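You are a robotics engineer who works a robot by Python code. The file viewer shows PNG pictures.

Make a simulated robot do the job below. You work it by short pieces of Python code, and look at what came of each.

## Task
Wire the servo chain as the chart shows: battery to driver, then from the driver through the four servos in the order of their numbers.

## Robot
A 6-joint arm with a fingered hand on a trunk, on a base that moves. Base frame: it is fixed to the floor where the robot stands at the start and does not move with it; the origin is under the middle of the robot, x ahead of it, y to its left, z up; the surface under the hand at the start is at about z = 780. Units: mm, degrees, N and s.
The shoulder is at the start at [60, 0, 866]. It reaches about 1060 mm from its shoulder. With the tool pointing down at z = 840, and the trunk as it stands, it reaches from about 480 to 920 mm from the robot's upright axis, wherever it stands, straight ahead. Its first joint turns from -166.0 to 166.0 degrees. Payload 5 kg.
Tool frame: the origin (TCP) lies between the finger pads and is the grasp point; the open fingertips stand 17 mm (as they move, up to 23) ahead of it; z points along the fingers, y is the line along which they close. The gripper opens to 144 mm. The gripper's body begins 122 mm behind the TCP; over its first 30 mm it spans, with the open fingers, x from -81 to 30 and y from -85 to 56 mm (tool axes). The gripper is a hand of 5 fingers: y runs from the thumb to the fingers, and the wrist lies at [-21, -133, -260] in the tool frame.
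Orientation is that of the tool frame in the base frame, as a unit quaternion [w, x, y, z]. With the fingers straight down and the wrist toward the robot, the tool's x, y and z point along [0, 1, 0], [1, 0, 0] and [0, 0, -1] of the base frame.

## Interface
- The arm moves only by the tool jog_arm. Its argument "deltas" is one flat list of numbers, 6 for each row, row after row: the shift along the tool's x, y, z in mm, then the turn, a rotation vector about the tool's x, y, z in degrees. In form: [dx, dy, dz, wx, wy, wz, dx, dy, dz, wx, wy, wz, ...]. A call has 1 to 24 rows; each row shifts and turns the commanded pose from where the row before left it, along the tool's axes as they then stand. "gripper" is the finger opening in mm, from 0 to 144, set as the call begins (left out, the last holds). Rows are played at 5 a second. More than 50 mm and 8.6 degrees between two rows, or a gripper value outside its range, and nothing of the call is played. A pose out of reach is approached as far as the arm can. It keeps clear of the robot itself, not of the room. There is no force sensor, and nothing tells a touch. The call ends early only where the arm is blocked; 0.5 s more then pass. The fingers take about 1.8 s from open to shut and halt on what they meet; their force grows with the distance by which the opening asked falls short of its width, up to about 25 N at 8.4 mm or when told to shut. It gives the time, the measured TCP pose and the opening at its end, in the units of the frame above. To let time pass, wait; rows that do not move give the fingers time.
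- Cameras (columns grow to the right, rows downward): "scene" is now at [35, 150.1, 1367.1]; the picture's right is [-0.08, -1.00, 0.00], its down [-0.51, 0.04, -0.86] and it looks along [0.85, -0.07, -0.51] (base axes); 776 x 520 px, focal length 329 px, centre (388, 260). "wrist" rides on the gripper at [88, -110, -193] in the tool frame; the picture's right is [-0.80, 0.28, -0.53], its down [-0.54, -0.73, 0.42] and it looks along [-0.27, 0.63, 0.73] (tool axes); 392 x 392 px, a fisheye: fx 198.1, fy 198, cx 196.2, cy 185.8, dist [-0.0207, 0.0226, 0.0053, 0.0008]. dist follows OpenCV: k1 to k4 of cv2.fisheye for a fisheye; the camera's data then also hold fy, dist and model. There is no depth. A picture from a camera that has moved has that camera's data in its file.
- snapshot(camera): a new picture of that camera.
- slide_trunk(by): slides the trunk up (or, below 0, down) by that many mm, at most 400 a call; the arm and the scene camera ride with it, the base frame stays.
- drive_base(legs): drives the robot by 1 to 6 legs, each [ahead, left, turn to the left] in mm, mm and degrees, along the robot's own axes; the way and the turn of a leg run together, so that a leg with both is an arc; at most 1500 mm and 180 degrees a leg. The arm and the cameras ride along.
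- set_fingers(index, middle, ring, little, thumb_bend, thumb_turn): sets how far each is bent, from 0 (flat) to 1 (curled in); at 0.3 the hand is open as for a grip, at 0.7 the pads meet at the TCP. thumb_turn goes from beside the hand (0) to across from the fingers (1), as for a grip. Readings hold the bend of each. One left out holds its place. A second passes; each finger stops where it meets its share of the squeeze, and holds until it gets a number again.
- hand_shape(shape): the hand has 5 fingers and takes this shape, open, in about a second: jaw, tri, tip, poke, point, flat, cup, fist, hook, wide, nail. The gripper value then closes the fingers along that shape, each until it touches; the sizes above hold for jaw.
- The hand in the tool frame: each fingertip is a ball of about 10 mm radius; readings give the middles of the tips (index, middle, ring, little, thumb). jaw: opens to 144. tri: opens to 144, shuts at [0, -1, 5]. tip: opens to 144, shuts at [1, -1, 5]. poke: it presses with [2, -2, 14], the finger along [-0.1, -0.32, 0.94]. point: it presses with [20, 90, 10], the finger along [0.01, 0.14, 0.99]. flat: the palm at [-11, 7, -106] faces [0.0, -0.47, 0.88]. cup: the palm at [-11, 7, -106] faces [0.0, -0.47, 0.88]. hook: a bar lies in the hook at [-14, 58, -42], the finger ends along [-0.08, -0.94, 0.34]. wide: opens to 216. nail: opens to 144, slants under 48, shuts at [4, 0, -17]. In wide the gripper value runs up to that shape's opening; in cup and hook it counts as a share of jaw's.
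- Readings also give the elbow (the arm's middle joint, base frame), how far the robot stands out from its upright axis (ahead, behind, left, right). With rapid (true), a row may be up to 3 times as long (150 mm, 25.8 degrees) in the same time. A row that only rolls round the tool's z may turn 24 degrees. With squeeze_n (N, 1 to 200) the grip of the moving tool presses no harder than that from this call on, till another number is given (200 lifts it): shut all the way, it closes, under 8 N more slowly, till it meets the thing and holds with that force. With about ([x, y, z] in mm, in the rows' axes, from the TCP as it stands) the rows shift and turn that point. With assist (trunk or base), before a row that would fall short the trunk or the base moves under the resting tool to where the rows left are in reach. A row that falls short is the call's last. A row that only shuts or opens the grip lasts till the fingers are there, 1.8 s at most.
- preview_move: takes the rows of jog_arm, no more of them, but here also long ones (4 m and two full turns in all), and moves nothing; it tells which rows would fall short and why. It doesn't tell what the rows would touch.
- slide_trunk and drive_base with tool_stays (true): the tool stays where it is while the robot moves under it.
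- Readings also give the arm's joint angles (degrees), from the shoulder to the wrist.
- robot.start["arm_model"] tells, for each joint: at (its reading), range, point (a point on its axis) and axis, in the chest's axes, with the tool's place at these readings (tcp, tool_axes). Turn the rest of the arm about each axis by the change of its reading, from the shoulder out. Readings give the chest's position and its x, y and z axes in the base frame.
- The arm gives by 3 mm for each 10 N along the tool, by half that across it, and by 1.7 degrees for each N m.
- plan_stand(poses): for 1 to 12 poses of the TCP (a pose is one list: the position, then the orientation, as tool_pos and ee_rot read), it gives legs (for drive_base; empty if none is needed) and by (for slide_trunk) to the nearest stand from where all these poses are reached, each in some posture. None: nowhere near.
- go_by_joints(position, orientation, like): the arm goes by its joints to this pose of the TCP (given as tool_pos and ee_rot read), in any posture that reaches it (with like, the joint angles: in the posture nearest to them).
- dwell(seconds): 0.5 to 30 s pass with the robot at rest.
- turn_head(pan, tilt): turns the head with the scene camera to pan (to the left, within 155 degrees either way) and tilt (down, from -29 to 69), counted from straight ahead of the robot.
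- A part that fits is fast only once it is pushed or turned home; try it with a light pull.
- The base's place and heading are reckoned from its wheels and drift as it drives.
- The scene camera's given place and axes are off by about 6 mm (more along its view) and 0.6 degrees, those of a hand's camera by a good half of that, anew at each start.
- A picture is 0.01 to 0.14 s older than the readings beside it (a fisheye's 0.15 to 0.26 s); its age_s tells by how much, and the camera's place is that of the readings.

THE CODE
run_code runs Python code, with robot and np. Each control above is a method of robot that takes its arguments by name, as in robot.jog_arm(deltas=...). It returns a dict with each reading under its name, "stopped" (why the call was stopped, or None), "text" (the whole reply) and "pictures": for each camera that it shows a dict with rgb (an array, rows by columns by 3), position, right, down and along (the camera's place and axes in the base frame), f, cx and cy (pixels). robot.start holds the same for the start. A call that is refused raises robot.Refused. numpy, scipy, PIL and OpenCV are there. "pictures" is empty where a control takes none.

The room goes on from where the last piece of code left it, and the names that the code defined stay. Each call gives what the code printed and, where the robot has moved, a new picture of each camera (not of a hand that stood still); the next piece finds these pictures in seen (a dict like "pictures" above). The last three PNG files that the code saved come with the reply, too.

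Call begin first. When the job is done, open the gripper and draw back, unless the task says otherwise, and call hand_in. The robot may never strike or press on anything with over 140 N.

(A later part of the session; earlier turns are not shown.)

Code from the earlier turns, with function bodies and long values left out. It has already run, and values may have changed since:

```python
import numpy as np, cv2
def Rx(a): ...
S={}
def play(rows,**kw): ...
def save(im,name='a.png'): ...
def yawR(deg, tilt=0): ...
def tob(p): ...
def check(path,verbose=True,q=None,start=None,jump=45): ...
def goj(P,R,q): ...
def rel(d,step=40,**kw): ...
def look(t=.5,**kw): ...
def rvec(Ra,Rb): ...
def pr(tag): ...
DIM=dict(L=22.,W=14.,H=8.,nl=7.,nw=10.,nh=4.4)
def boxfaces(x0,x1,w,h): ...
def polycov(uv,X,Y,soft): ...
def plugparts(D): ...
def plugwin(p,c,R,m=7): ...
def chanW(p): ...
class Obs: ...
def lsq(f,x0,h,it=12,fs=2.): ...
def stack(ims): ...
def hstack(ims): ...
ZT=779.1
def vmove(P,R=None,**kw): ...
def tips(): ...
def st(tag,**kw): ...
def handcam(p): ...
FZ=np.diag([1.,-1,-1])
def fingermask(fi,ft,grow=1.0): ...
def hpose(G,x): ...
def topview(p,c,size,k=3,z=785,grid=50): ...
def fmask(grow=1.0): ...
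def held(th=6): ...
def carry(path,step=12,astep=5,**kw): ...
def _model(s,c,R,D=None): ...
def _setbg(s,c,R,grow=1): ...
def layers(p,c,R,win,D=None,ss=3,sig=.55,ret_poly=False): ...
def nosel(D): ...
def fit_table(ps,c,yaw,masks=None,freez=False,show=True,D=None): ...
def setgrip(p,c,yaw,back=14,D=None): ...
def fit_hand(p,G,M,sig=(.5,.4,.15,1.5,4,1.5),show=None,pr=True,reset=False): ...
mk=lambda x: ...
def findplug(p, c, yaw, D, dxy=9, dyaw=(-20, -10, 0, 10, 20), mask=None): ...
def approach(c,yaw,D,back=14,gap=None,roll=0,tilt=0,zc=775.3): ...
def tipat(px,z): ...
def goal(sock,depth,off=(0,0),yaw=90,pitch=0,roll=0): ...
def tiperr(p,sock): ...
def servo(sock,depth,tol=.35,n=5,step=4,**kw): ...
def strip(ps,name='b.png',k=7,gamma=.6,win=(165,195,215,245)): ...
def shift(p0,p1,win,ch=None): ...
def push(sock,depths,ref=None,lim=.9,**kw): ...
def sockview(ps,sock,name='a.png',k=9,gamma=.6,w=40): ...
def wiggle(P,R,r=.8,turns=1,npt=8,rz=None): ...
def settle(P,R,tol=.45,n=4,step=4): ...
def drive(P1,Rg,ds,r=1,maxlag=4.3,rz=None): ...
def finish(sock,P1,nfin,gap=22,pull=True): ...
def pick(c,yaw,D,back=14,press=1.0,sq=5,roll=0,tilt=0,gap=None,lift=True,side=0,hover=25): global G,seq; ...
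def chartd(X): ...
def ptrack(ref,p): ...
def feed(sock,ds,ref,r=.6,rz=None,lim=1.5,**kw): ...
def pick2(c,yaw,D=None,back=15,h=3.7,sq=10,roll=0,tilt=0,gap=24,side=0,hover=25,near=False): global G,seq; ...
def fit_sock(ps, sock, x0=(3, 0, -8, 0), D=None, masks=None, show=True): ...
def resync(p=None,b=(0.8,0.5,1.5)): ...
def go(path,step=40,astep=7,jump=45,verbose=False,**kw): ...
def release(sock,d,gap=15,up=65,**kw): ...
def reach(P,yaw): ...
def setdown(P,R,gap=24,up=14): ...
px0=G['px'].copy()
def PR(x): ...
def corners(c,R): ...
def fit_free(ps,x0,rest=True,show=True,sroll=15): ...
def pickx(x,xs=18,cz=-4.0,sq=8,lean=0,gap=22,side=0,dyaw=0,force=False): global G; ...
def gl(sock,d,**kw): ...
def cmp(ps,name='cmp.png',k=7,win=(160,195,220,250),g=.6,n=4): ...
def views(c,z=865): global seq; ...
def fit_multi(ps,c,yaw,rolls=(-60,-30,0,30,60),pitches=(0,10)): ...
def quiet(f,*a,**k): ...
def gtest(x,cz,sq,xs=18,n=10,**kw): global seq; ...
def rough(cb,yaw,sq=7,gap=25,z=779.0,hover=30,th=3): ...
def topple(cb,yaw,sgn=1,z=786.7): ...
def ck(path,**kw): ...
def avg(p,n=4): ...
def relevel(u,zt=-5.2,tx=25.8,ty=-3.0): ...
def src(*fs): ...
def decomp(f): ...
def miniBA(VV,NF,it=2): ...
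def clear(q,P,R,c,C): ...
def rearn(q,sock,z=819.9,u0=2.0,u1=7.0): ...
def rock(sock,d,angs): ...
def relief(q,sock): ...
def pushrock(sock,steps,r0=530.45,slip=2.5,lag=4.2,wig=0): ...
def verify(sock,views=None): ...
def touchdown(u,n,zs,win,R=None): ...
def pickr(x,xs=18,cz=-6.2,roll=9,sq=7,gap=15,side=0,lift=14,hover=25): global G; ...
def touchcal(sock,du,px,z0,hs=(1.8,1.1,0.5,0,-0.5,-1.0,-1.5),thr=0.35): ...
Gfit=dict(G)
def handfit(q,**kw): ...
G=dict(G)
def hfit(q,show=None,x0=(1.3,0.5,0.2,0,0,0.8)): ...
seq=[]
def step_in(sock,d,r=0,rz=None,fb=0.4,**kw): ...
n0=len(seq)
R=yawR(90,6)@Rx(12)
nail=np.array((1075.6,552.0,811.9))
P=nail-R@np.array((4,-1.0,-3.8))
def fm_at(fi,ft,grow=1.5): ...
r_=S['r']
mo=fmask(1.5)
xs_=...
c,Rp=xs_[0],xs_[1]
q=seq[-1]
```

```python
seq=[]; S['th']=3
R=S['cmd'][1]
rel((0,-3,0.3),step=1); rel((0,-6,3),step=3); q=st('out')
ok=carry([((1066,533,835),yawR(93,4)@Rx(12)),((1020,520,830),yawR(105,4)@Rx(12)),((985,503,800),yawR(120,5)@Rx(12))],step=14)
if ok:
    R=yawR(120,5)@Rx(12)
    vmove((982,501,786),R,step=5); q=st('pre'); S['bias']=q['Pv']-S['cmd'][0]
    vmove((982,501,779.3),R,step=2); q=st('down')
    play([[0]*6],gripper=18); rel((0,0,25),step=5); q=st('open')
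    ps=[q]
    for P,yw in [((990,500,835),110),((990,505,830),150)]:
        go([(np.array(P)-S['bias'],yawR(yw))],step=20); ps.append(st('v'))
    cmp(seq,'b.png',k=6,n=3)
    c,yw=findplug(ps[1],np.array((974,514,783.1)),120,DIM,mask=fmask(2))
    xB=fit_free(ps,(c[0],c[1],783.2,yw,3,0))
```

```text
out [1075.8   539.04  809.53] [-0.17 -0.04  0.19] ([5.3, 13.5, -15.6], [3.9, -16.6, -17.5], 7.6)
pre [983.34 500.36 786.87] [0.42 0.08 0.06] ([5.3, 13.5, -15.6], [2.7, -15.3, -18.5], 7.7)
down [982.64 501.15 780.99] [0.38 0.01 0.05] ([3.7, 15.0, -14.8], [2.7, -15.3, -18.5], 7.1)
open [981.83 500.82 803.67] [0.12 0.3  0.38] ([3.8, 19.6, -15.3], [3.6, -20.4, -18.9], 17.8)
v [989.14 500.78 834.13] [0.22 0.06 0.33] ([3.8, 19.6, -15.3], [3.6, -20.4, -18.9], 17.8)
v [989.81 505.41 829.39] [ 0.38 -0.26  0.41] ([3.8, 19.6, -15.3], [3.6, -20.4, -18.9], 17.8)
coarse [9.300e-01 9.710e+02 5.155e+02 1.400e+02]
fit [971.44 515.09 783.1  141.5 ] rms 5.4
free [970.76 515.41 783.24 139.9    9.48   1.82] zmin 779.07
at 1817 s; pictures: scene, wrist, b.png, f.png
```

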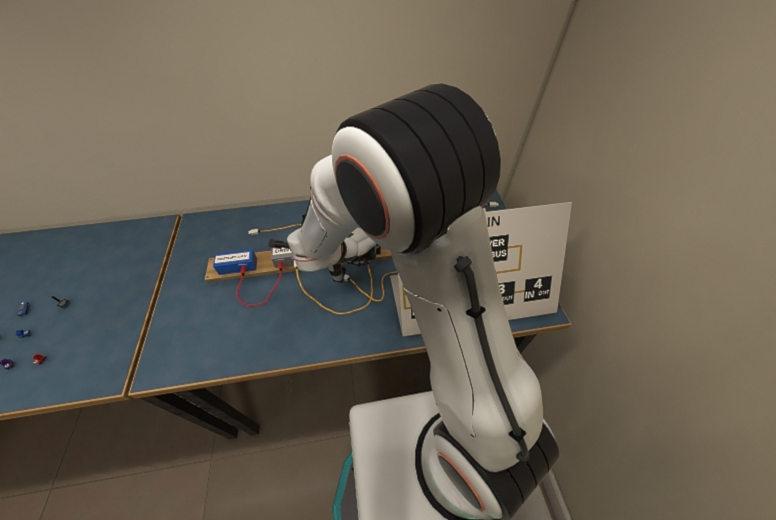

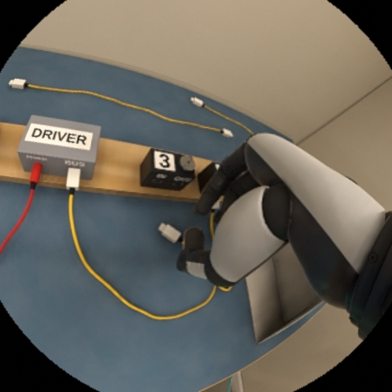

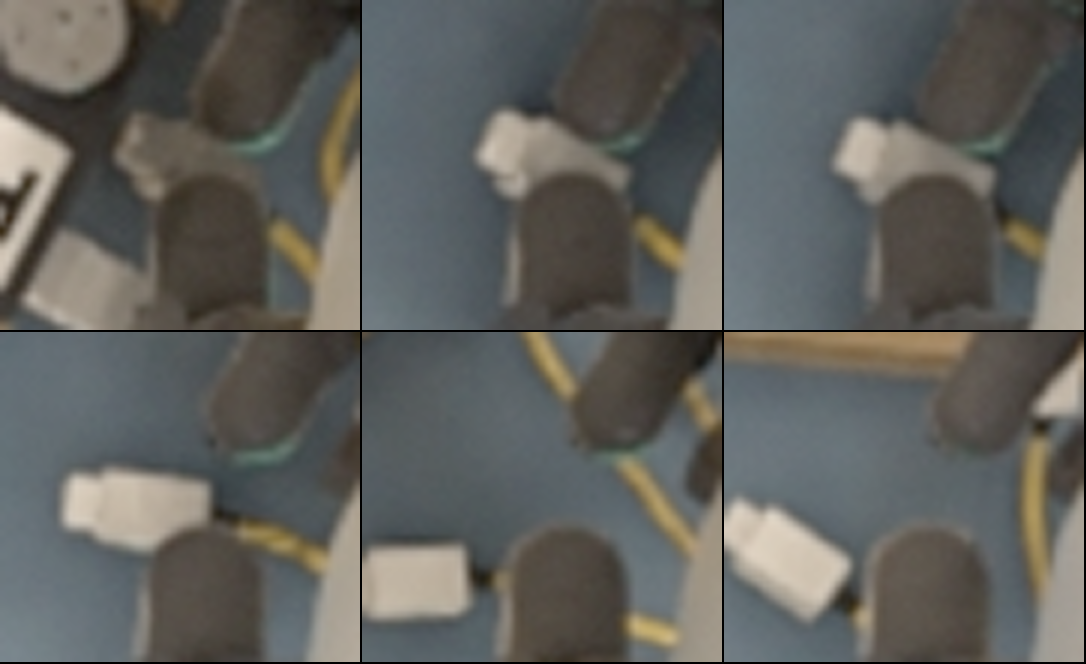

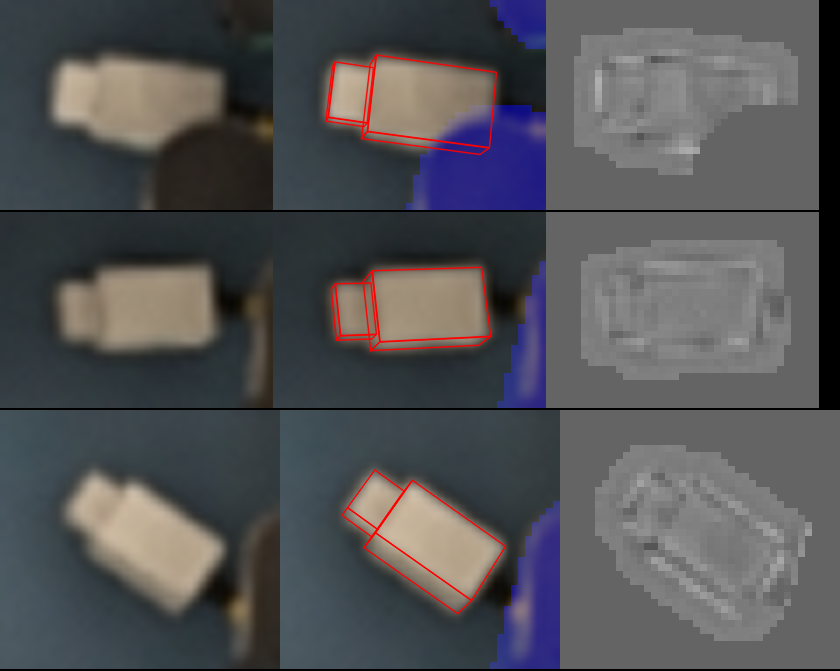

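```python
def pickr(x,xs=18,cz=-7.7,roll=12,tilt=None,sq=7,gap=15,side=0,lift=14,hover=25,press=0.3):
    global G,Gfit
    c,Rp=PR(x); tilt=x[4] if tilt is None else tilt
    R=yawR(x[3],-tilt)@Rx(roll)
    P=c-(xs-4)*Rp[:,0]-R@np.array([4,-1.2+side,cz])
    h=(gap+7.4)/2
    low=min((P+R@np.array([a,-1.2+b,-3.8]))[2] for a in(-6,14) for b in(-h,h)); print('blade low corner z %.1f'%low)
    if not go([(P+(0,0,hover)-S['bias'],R)],step=15,gripper=gap): return False
    p=st('hov'); S['bias']=p['Pv']-S['cmd'][0]
    if not check([(P-S['bias'],R)],False): print('no reach'); return False
    vmove(P+(0,0,9),step=6); p=st('pre'); S['bias']=p['Pv']-S['cmd'][0]
    p=settle(P+(0,0,2.5),R,tol=0.5,n=3,step=2)
    vmove(P-(0,0,press),R,step=2); p=look(); seq.append(p); print('down',(p['Pv']-P).round(2))
    play([[0]*6],gripper=0,squeeze_n=sq); p=st('shut')
    cc=p['Rv'].T@(c-p['Pv']); Rr=p['Rv'].T@Rp; K=cc-Rr[:,0]*(xs-4)
    print('grip point',K.round(2),'tip0',(cc+7*Rr[:,0]).round(2))
    Rn=Rx(-roll)@FZ
    Gfit=dict(c=K+Rn[:,0]*(xs-4),R=Rn,D=DIM,K=K,x=np.zeros(6),M=fmask(1.8)); G=dict(Gfit)
    hfit(p,x0=np.zeros(6))
    rel((0,0,4),step=2); rel((0,0,lift-4),step=4); p=st('up'); hfit(p,x0=np.zeros(6))
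    return held(3)
seq=[]; xB[5]=0
ok=pickr(xB,tilt=6)
SH=[]
for i in range(2):
    robot.dwell(seconds=2); q=avg(st('w'),3); fit_hand(q,Gfit,Gfit['M'],sig=(0.6,0.6,0.6,8,8,8),show=SH,reset=True)
save(stack(SH),'a.png'); cmp(seq,'b.png',k=6,n=4)
```

```text
blade low corner z 778.4
  {'table': (44, 'knuckles'), 'board': (4, 'knuckles'), 'wall': (285, 'knuckles'), 'rwall': (328, 'upper'), 'chart': (70, 'knuckles')} False
REFUSED
  [984. 502. 801.] q [-26.  32. 111. -54.  47.  86.] err 0.0 jump 16
  {'table': (44, 'knuckles'), 'board': (4, 'knuckles'), 'wall': (285, 'knuckles'), 'rwall': (328, 'upper'), 'chart': (70, 'knuckles')} False
w [989.85 505.45 829.38] [ 0.39 -0.23  0.36] ([3.8, 19.6, -15.3], [3.6, -20.4, -18.9], 17.8)
  hand [-0.02  0.18 -0.02 -0.26  2.6   3.2 ] tip [24.94 -1.83 -4.24] px [179.47 217.11] [184.79 219.85] rms 1.7 con 20
w [989.86 505.44 829.4 ] [ 0.39 -0.23  0.37] ([3.8, 19.6, -15.3], [3.6, -20.4, -18.9], 17.8)
  hand [ 0.04  0.24 -0.06 -1.21  2.43  0.63] tip [25.03 -0.96 -4.4 ] px [179.73 216.41] [184.93 219.39] rms 1.6 con 20
at 1822 s; pictures: scene, wrist, a.png, b.png
```

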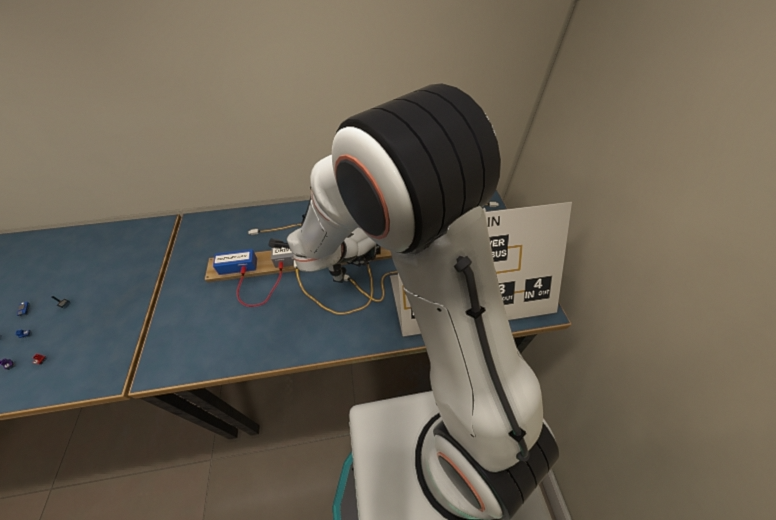

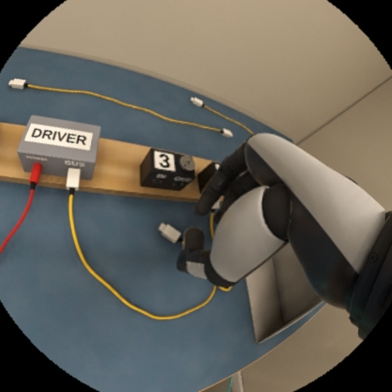

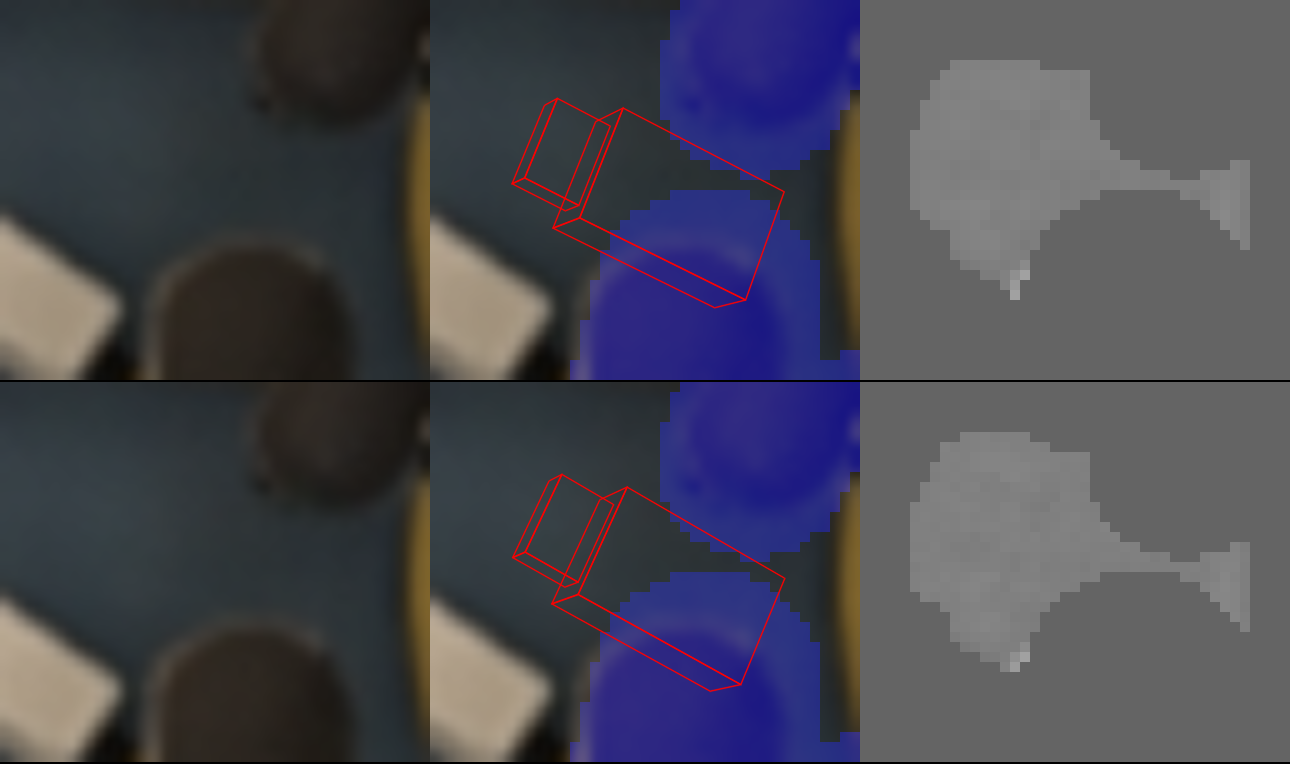

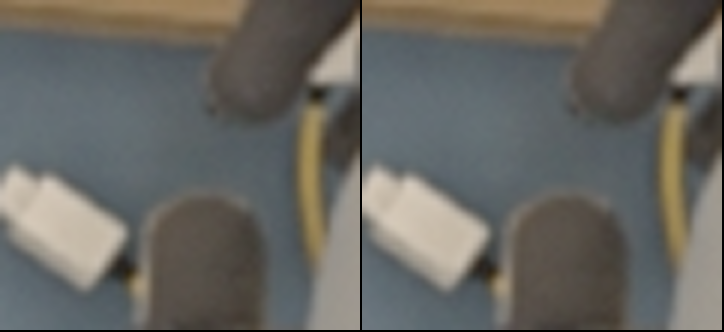

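```python
seq=[]
c,Rp=PR(xB); cb=(c-11*Rp[:,0])[:2]
ok=rough(cb,135,sq=7,gap=20,z=780.3); print(ok)
if ok:
    carry([((962,480,790),yawR(138))],step=10)
    q=setdown((962,480,780.3),yawR(138),gap=19,up=25)
    ps=[q]
    for P,yw in [((975,475,835),120),((970,482,830),160)]:
        go([(np.array(P)-S['bias'],yawR(yw))],step=20); ps.append(st('v'))
    c,yw=findplug(ps[1],np.array((951,490,783.1)),142,DIM,mask=fmask(2))
    xB=fit_free(ps,(c[0],c[1],783.2,yw,6,0))
```

```text
hov [981.36 506.52 810.42] [0.4  0.1  0.46] ([4.2, 21.7, -16.6], [3.2, -21.0, -17.7], 20.3)
pre [982.1  505.45 789.11] [ 0.27 -0.06  0.24] ([4.2, 21.7, -16.6], [3.2, -21.0, -17.7], 20.3)
down [981.2  506.82 779.21] [ 0.19 -0.01  0.26] ([4.2, 21.7, -16.6], [3.2, -21.0, -17.7], 20.3)
shut [981.14 506.65 779.74] [ 0.36 -0.02  0.24] ([5.1, 13.9, -15.5], [2.7, -15.4, -19.0], 9.4)
up [982.07 507.01 793.04] [ 0.26 -0.02  0.25] ([5.1, 13.9, -15.5], [4.0, -17.0, -18.0], 9.0)
True
pre [962.43 480.45 787.53] [0.33 0.2  0.05] ([5.1, 13.9, -15.5], [4.0, -17.0, -18.0], 9.0)
open [961.8  479.16 804.67] [0.34 0.24 0.06] ([3.6, 19.5, -15.3], [2.8, -21.2, -16.9], 18.7)
v [974.09 475.23 835.68] [0.15 0.06 0.38] ([3.6, 19.5, -15.3], [2.8, -21.2, -16.9], 18.7)
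v [969.72 481.61 830.58] [0.2  0.05 0.49] ([3.6, 19.5, -15.3], [2.8, -21.2, -16.9], 18.7)
coarse [9.400e-01 9.490e+02 4.865e+02 1.620e+02]
fit [949.69 486.83 783.1  159.21] rms 7.0
free [9.4916e+02 4.8687e+02 7.8298e+02 1.5853e+02 8.9700e+00 3.8000e-01] zmin 778.99
at 1842 s; pictures: scene, wrist, f.png
```

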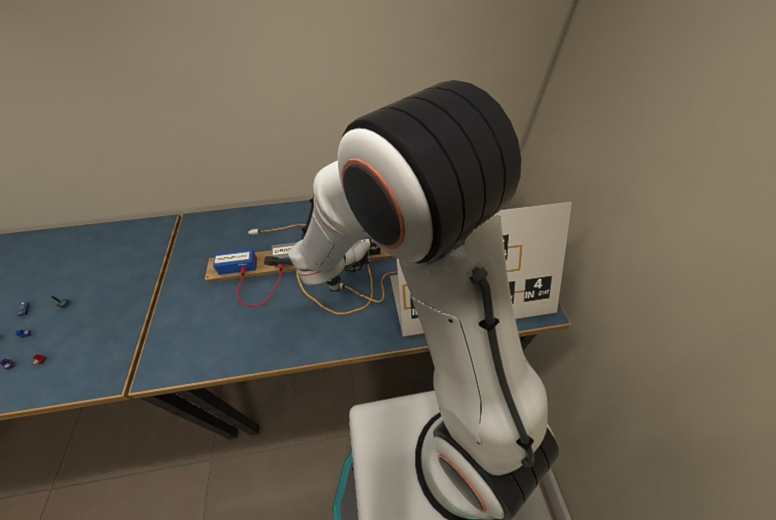

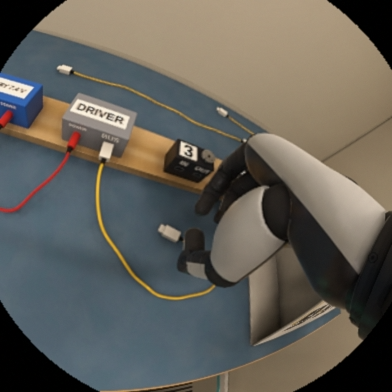

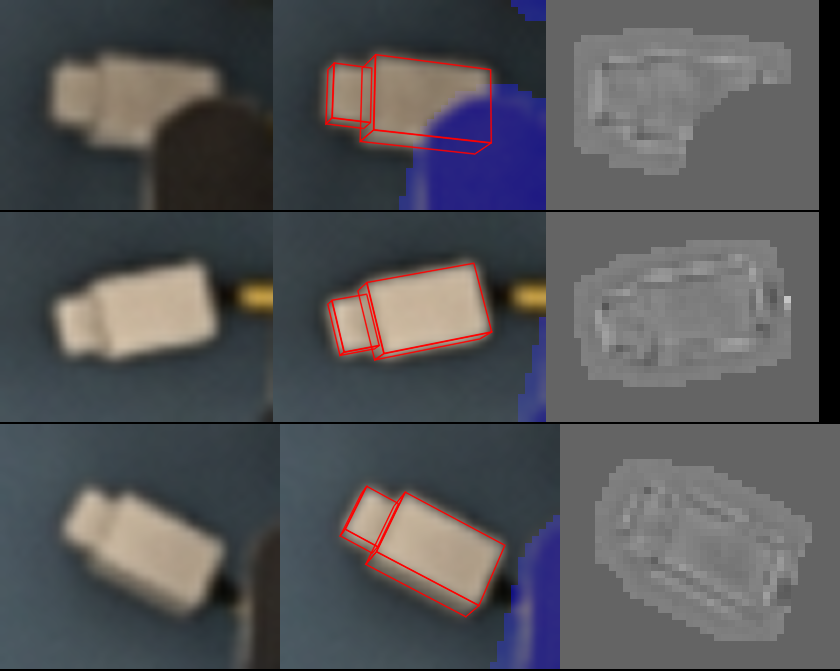

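```python
seq=[]; xB[5]=0
ok=pickr(xB,tilt=6)
if ok:
    SH=[]
    for i in range(2):
        robot.dwell(seconds=2); q=avg(st('w'),3); fit_hand(q,Gfit,Gfit['M'],sig=(0.6,0.6,0.6,8,8,8),show=SH,reset=True)
    save(stack(SH),'a.png'); cmp(seq,'b.png',k=6,n=4)
```

```text
blade low corner z 778.0
hov [965.98 480.85 803.41] [ 0.5  -0.11  0.36] ([4.5, 18.2, -15.5], [3.1, -19.1, -17.9], 16.0)
pre [967.05 479.35 787.08] [ 0.46 -0.11  0.32] ([4.5, 18.2, -15.5], [3.1, -19.1, -17.9], 16.0)
down [0.94 1.05 1.84]
shut [967.11 480.91 779.6 ] [0.28 0.02 0.18] ([5.2, 14.8, -15.8], [3.7, -15.6, -17.6], 9.0)
grip point [ 4.47 -2.22 -5.72] tip0 [25.44 -1.93 -4.63]
  hand [ 1.95 -1.12 -0.07 -1.52 -0.74 -1.67] tip [27.41 -0.57 -6.29] px [178.89 214.55] [183.89 217.84] rms 4.3 con 93
up [967.47 478.7  791.51] [ 0.04 -0.11  0.23] ([5.2, 14.8, -15.8], [3.7, -15.6, -17.6], 8.3)
  hand [ 2.31 -1.02  0.08 -0.29 -3.33  0.63] tip [27.74 -1.73 -7.16] px [178.65 214.99] [183.66 218.12] rms 3.7 con 83
w [967.45 478.71 791.5 ] [ 0.04 -0.12  0.24] ([5.2, 14.8, -15.8], [3.7, -15.6, -17.6], 8.3)
  hand [ 2.23 -1.09 -0.08 -0.56 -3.    0.66] tip [27.66 -1.61 -6.9 ] px [178.64 215.02] [183.66 218.13] rms 4.0 con 88
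w [967.41 478.74 791.47] [ 0.04 -0.14  0.22] ([5.2, 14.8, -15.8], [3.7, -15.6, -17.6], 8.3)
  hand [ 2.17 -1.1  -0.09 -0.08 -2.64  0.61] tip [27.61 -1.55 -6.76] px [178.64 215.03] [183.68 218.14] rms 4.4 con 95
at 1857 s; pictures: scene, wrist, a.png, b.png
```

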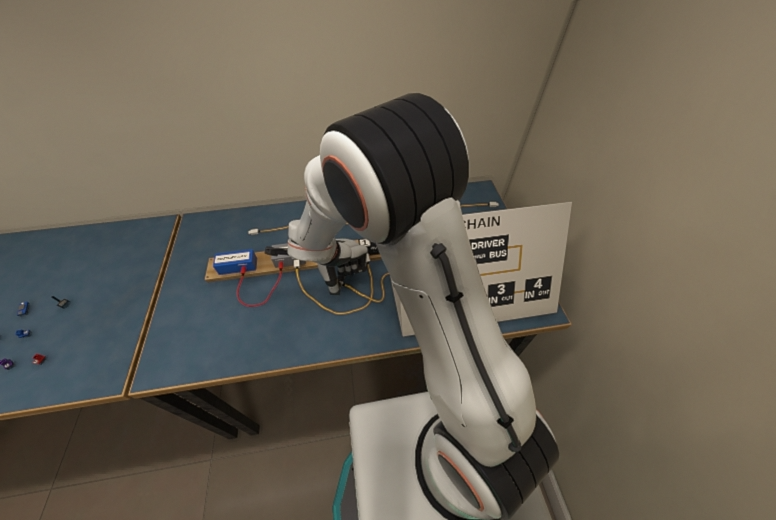

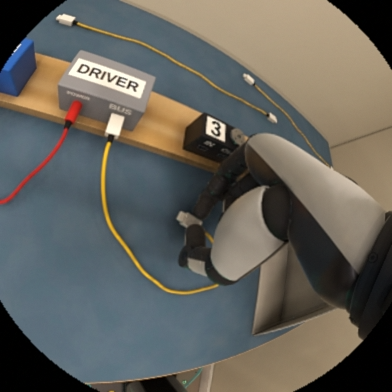

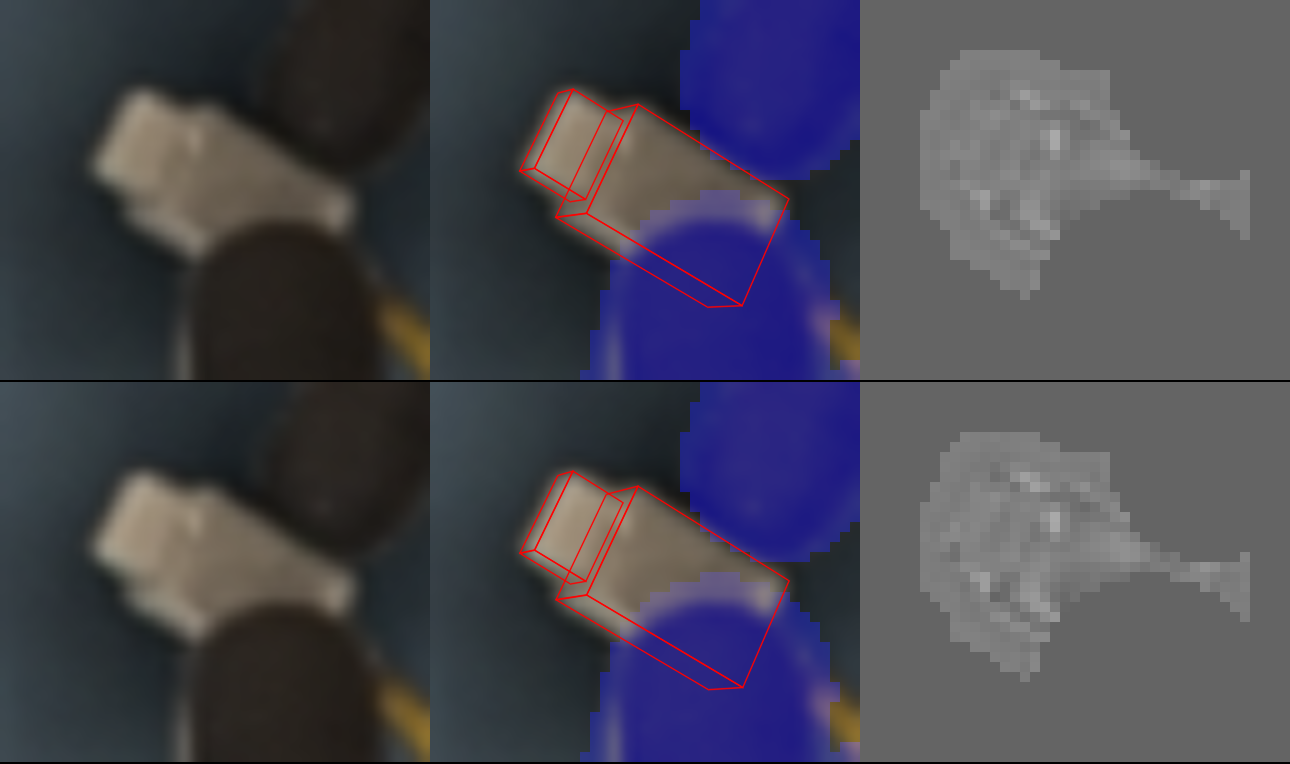

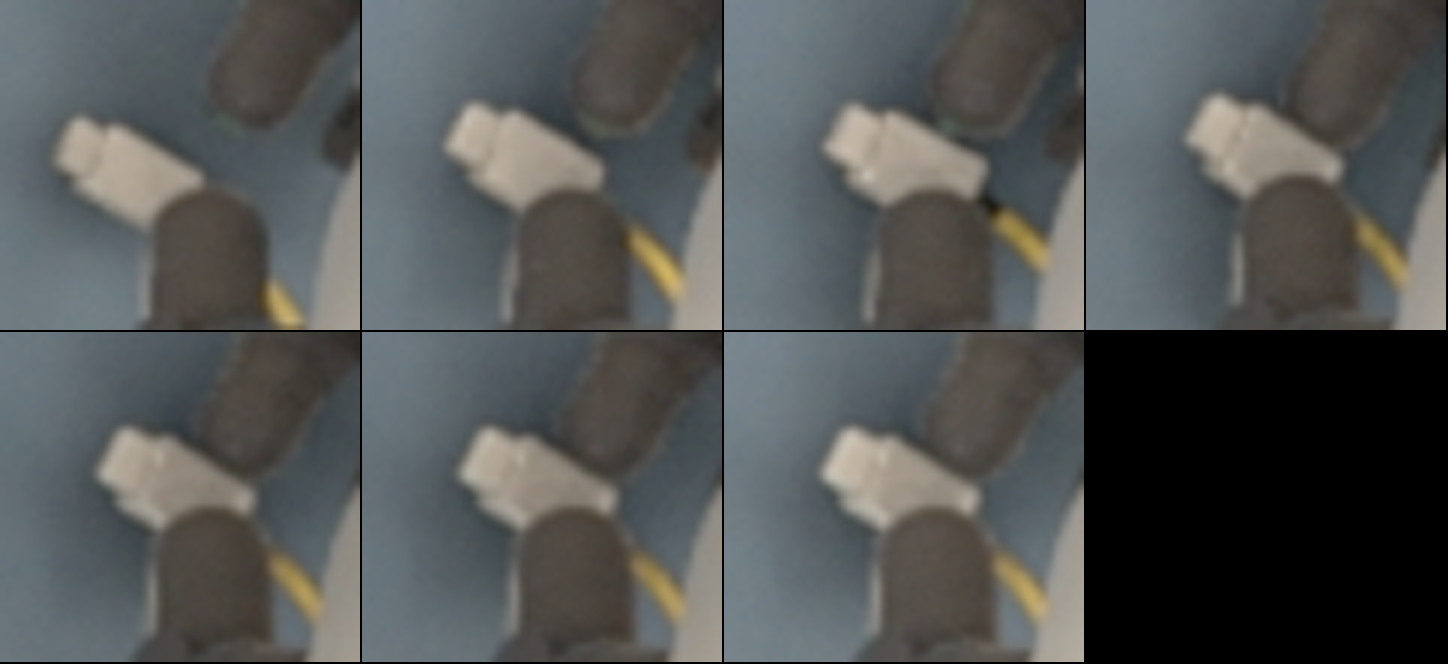

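```python
seq=[]
R=yawR(150,-12)@Rx(12)
sh_t=np.array([20.0,-0.6,-5.4])   # shoulder centre in hand (guess)
Rn=Gfit['R']; edge=sh_t+Rn@np.array([0,0,-4.0])
base=np.array((948,484,ZT))-R@edge
print(base,ck([(base-S['bias'],R)]))
vmove(base+(0,0,6),R,step=4); q=look(); S['bias']=q['Pv']-S['cmd'][0]
r0=None
for h in (3.0,2.0,1.3,0.6,0,-0.6,-1.2,-1.8):
    vmove(base+(0,0,h),R,step=2); q=look(); seq.append(q)
    fit_hand(q,Gfit,Gfit['M'],sig=(0.6,0.6,0.6,8,8,8),pr=False)
    if r0 is None: r0=q; px0=Gfit['px'].copy(); pxs0=Gfit['pxs'].copy()
    d=Gfit['px']-px0; a=(0.64*d[0]+0.25*d[1])/0.204
    print(h,'h %.2f'%((q['Pv']+q['Rv']@edge)[2]-ZT),q['nf'],'px',Gfit['px'].round(2),Gfit['pxs'].round(2),'up %.2f'%a,'tpl',shift(r0,q,(174,208,190,224)).round(2),tips())
    if a>0.7: break
rel((0,0,6),step=3); q=look(); seq.append(q); fit_hand(q,Gfit,Gfit['M'],sig=(0.6,0.6,0.6,8,8,8))
cmp(seq,'b.png',k=6,n=4)
```

```text
[964.92738997 473.60823837 781.88223049] (True, ['[964. 472. 780.] q [-31.  34. 111. -57.  48.  82.] err 0.0 jump 13', "  {'table': (25, 'knuckles'), 'board': (15, 'knuckles'), 'wall': (304, 'knuckles'), 'rwall': (328, 'upper'), 'chart': (78, 'knuckles')} True"])
3.0 h 2.43 6 px [178.57 215.05] [183.65 218.16] up 0.00 tpl [ 0. -0.] ([5.2, 14.8, -15.8], [3.7, -15.6, -17.6], 8.3)
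2.0 h 1.43 6 px [178.55 215.04] [183.64 218.17] up -0.09 tpl [0.01 0.02] ([5.2, 14.8, -15.8], [3.7, -15.6, -17.6], 8.3)
1.3 h 0.61 6 px [178.58 215.08] [183.68 218.2 ] up 0.07 tpl [0.04 0.04] ([5.2, 14.8, -15.8], [3.7, -15.6, -17.6], 8.3)
0.6 h -0.08 6 px [178.72 215.28] [183.78 218.37] up 0.74 tpl [0.22 0.29] ([5.2, 14.8, -15.8], [3.7, -15.6, -17.6], 8.3)
  hand [ 2.13 -0.77  0.2   0.75 -1.91  0.87] tip [27.59 -1.96 -6.7 ] px [178.5  215.36] [183.59 218.44] rms 4.5 con 94
at 1863 s; pictures: scene, wrist, b.png
```

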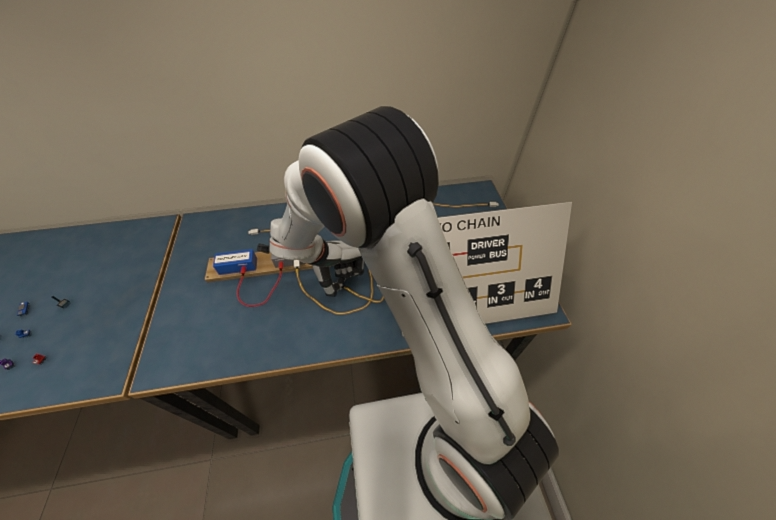

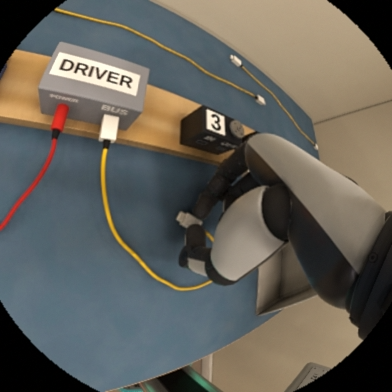

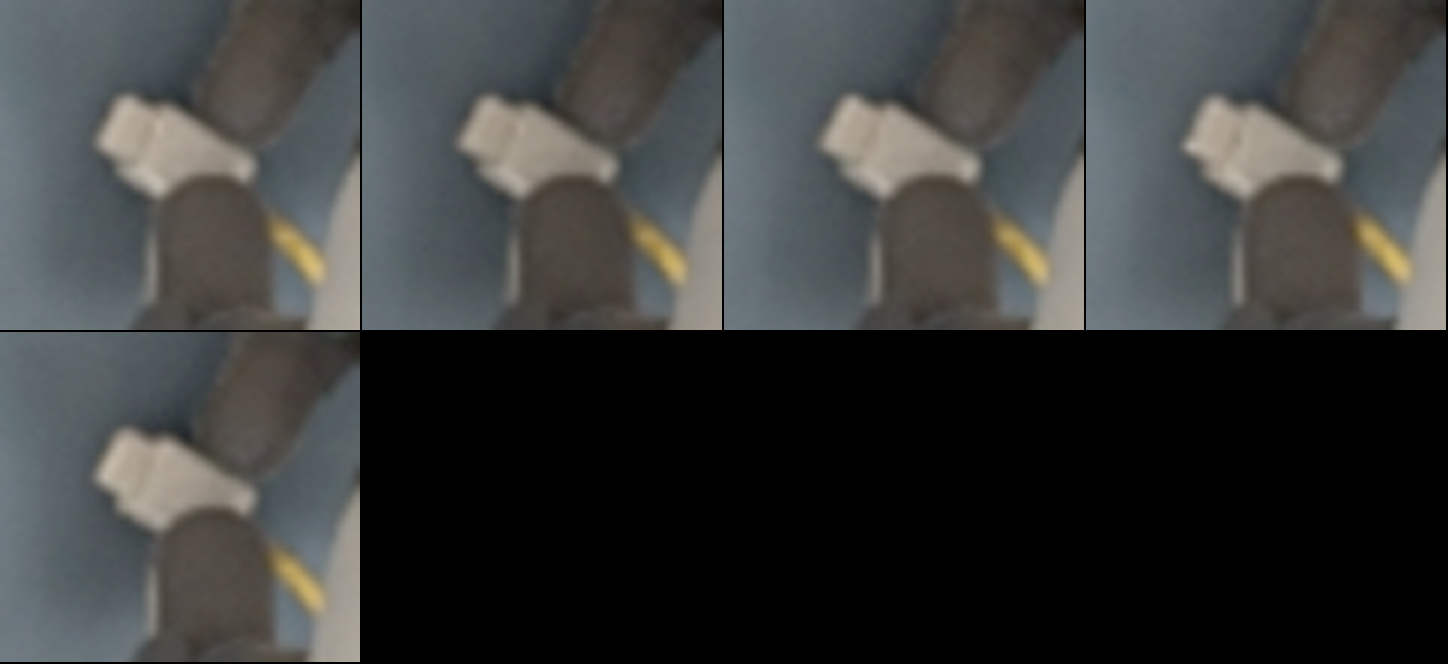

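```python
seq=[]
q=look()
sh_t=tipat(Gfit['pxs'],-5.3); print('shoulder in hand',sh_t.round(2))
yw=152
R=yawR(yw,-3)@Rx(8)
cW=np.array((948,484,783.1))
P=cW-R@sh_t
vmove(P+(0,0,4),R,step=3); q=look(); S['bias']=q['Pv']-S['cmd'][0]
vmove(P,R,step=2); q=st('set')
play([[0]*6],gripper=12); q=st('open')
xB=fit_free([q],(cW[0],cW[1],783.1,yw,6,0),sroll=2)
cmp(seq,'b.png',k=8,n=4)
```

```text
shoulder in hand [20.16 -1.13 -5.3 ]
set [966.33 475.1  780.03] [ 0.35 -0.24  0.41] ([5.2, 14.8, -15.8], [3.7, -15.6, -17.6], 8.3)
open [966.42 474.52 779.18] [ 0.25 -0.24  0.45] ([3.7, 17.0, -15.1], [3.0, -18.1, -17.7], 11.9)
free [947.76 484.03 783.34 156.57   9.7    2.24] zmin 779.13
at 1868 s; pictures: scene, wrist, f.png, b.png
```

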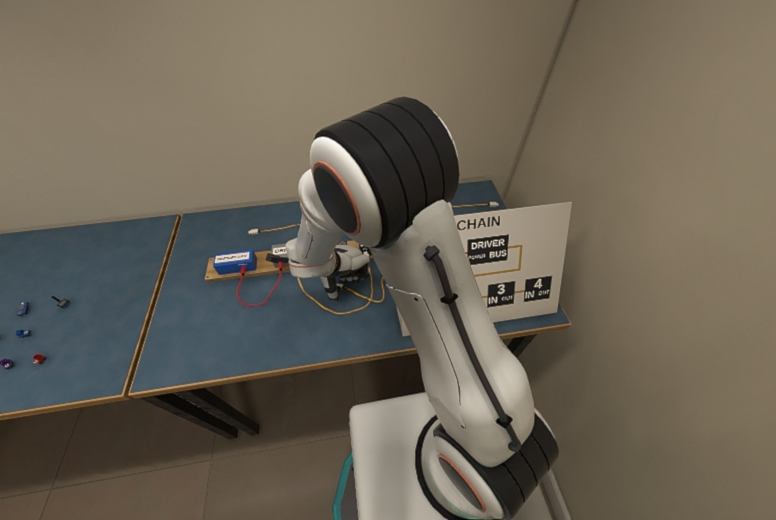

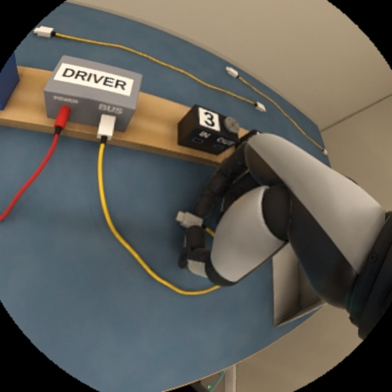

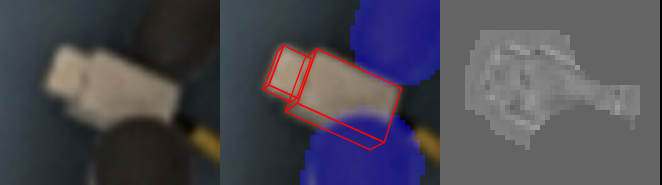

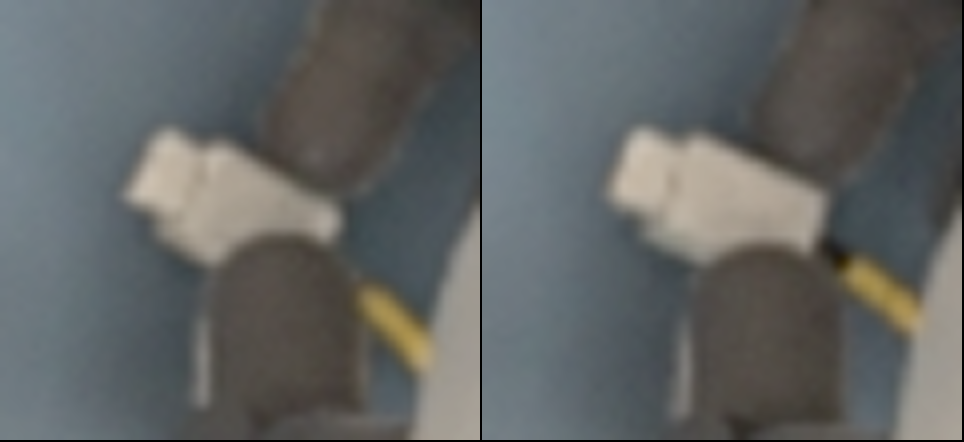

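```python
seq=[]
c,Rp=PR(np.r_[xB[:5],0]); xs=17.5; roll=12
R=yawR(xB[3],0)@Rx(roll)
g=c-(xs-4)*Rp[:,0]
P=g-R@np.array([4,-1.2,-7.8]); print(P.round(2))
play([[0]*6],gripper=15)
vmove(P+(0,0,2.5),R,step=2,astep=2); q=st('pre'); S['bias']=S['bias']+0.8*(q['Pv']-P-(0,0,2.5))
vmove(P-(0,0,0.3),R,step=2); q=st('down'); print((q['Pv']-P).round(2))
play([[0]*6],gripper=0,squeeze_n=6); q=st('shut')
K=q['Rv'].T@(g-q['Pv']); print('grip point',K.round(2))
Rn=Rx(-roll)@FZ
Gfit=dict(c=K+Rn[:,0]*(xs-4),R=Rn,D=DIM,K=K,x=np.zeros(6),M=fmask(1.8)); G=dict(Gfit)
fit_hand(q,Gfit,Gfit['M'],sig=(1,0.6,0.6,8,8,8))
rel((0,0,4),step=2); rel((0,0,8),step=4); q=st('up'); fit_hand(q,Gfit,Gfit['M'],sig=(1,0.6,0.6,8,8,8))
robot.dwell(seconds=2); SH=[]; q=st('w'); fit_hand(q,Gfit,Gfit['M'],sig=(1,0.6,0.6,8,8,8),show=SH)
save(stack(SH),'a.png'); cmp(seq,'b.png',k=6,n=5)
```

```text
[963.46 476.74 777.73]
pre [963.9  477.41 781.09] [ 0.58 -0.14  0.24] ([4.1, 18.2, -14.7], [3.0, -18.8, -16.9], 13.5)
down [963.72 476.76 779.38] [ 0.23 -0.13  0.12] ([3.2, 17.8, -16.6], [3.0, -18.8, -16.9], 14.7)
[0.26 0.03 1.65]
shut [963.47 477.02 778.64] [ 0.17 -0.13  0.21] ([4.7, 13.3, -15.9], [3.4, -15.7, -17.9], 7.9)
grip point [ 3.89 -1.23 -6.87]
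  hand [ 1.79 -0.41 -0.17  3.6  -0.86  0.72] tip [26.17 -1.1  -7.04] px [179.95 215.29] [185.05 218.36] rms 4.6 con 100
up [964.   476.41 789.93] [-0.03 -0.25  0.15] ([4.7, 13.3, -15.9], [3.4, -15.7, -17.9], 7.9)
  hand [2.29 0.14 0.26 2.47 1.02 0.07] tip [26.67 -1.38 -6.73] px [179.37 215.35] [184.53 218.45] rms 4.1 con 103
w [963.95 476.45 789.87] [-0.03 -0.27  0.13] ([4.7, 13.3, -15.9], [3.4, -15.7, -17.9], 7.9)
  hand [ 2.35  0.14  0.22  1.56 -2.05  0.96] tip [26.72 -1.89 -7.71] px [179.58 215.43] [184.67 218.51] rms 5.1 con 102
at 1877 s; pictures: scene, wrist, a.png, b.png
```

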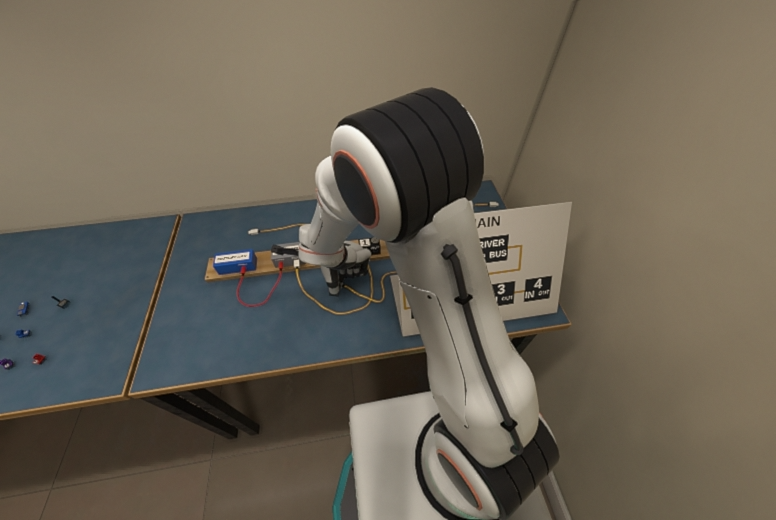

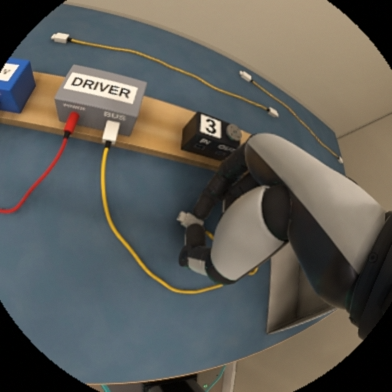

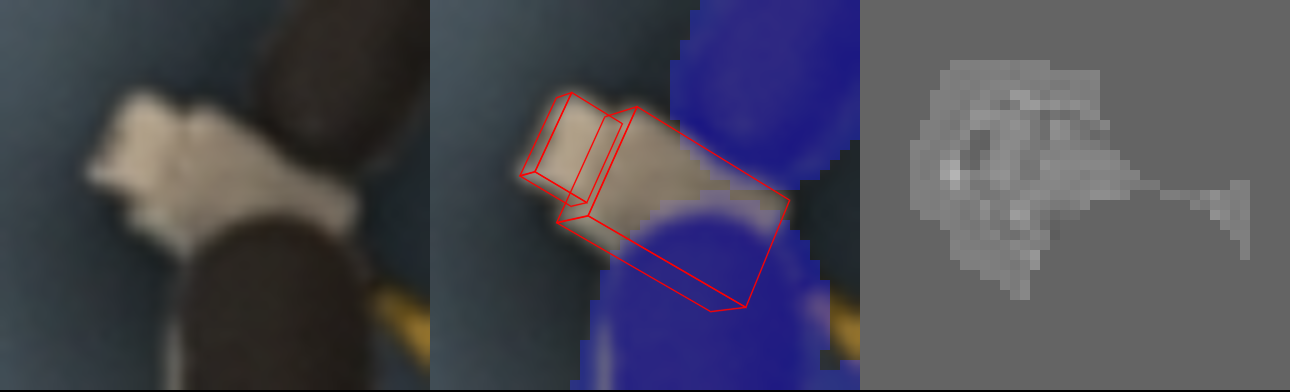

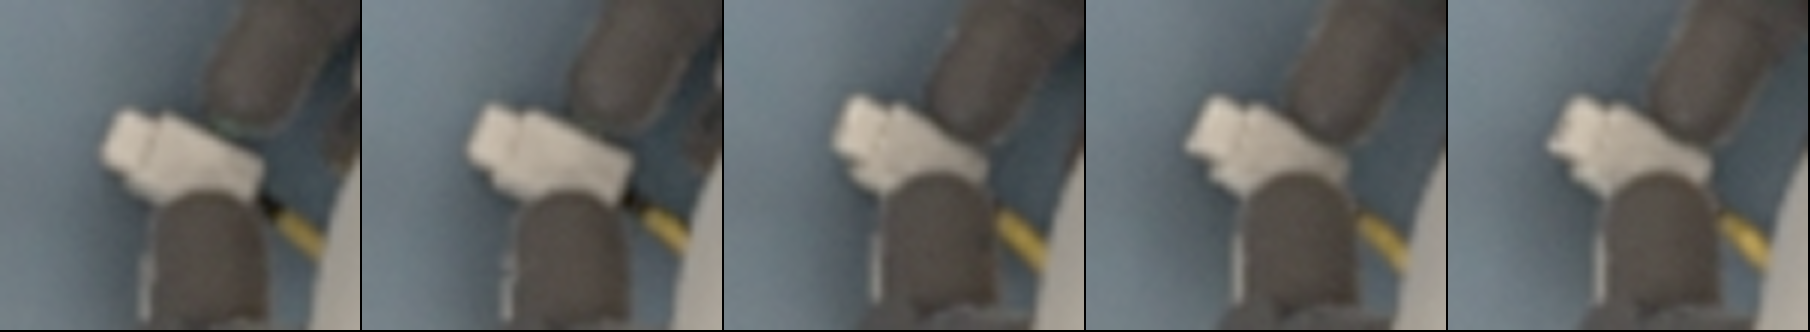

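```python
def touchtable(at,yw,zg=-5.2,roll=12,tilt=12,hs=(3.0,1.8,1.0,0.4,-0.2,-0.8,-1.4,-2.0,-2.6)):
    R=yawR(yw,-tilt)@Rx(roll)
    sh_t=tipat(Gfit['pxs'],zg); edge=sh_t+Gfit['R']@np.array([0,0,-4.0])
    base=np.array((at[0],at[1],ZT))-R@edge
    if not check([(base-S['bias'],R)],False): return None
    vmove(base+(0,0,6),R,step=4); q=look(); S['bias']=q['Pv']-S['cmd'][0]
    r0=None
    for h in hs:
        vmove(base+(0,0,h),R,step=2); q=look(); seq.append(q)
        fit_hand(q,Gfit,Gfit['M'],sig=(1,0.6,0.6,8,8,8),pr=False)
        if r0 is None: r0=q
        d=shift(r0,q,(174,208,190,224)); hm=(q['Pv']+q['Rv']@edge)[2]-ZT
        print(h,'h %.2f'%hm,q['nf'],'px',Gfit['px'].round(2),Gfit['pxs'].round(2),'tpl',d.round(2),tips())
        if (np.hypot(*d)>0.3 and d[0]>0.12) or hm-h>1.3: break
    rel((0,0,6),step=3); q=look(); seq.append(q); fit_hand(q,Gfit,Gfit['M'],sig=(1,0.6,0.6,8,8,8))
seq=[]
touchtable((948,484),150)
cmp(seq,'b.png',k=6,n=4)
```

```text
3.0 h 3.71 6 px [179.37 215.16] [184.52 218.28] tpl [-0.  0.] ([4.7, 13.3, -15.9], [3.4, -15.7, -17.9], 7.9)
1.8 h 2.15 6 px [179.43 215.23] [184.58 218.34] tpl [0.04 0.03] ([4.7, 13.3, -15.9], [3.4, -15.7, -17.9], 7.9)
1.0 h 1.21 6 px [179.54 215.13] [184.66 218.23] tpl [ 0.26 -0.03] ([4.7, 13.3, -15.9], [3.4, -15.7, -17.9], 7.9)
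0.4 h 0.33 5 px [179.84 215.7 ] [184.93 218.73] tpl [0.15 0.34] ([5.3, 14.1, -16.8], [3.4, -15.7, -17.9], 9.2)
  hand [ 2.18  0.46  0.11 -2.22  4.04  1.63] tip [26.5  -1.95 -5.35] px [178.75 216.2 ] [184.09 219.11] rms 4.0 con 94
at 1884 s; pictures: scene, wrist, b.png
```

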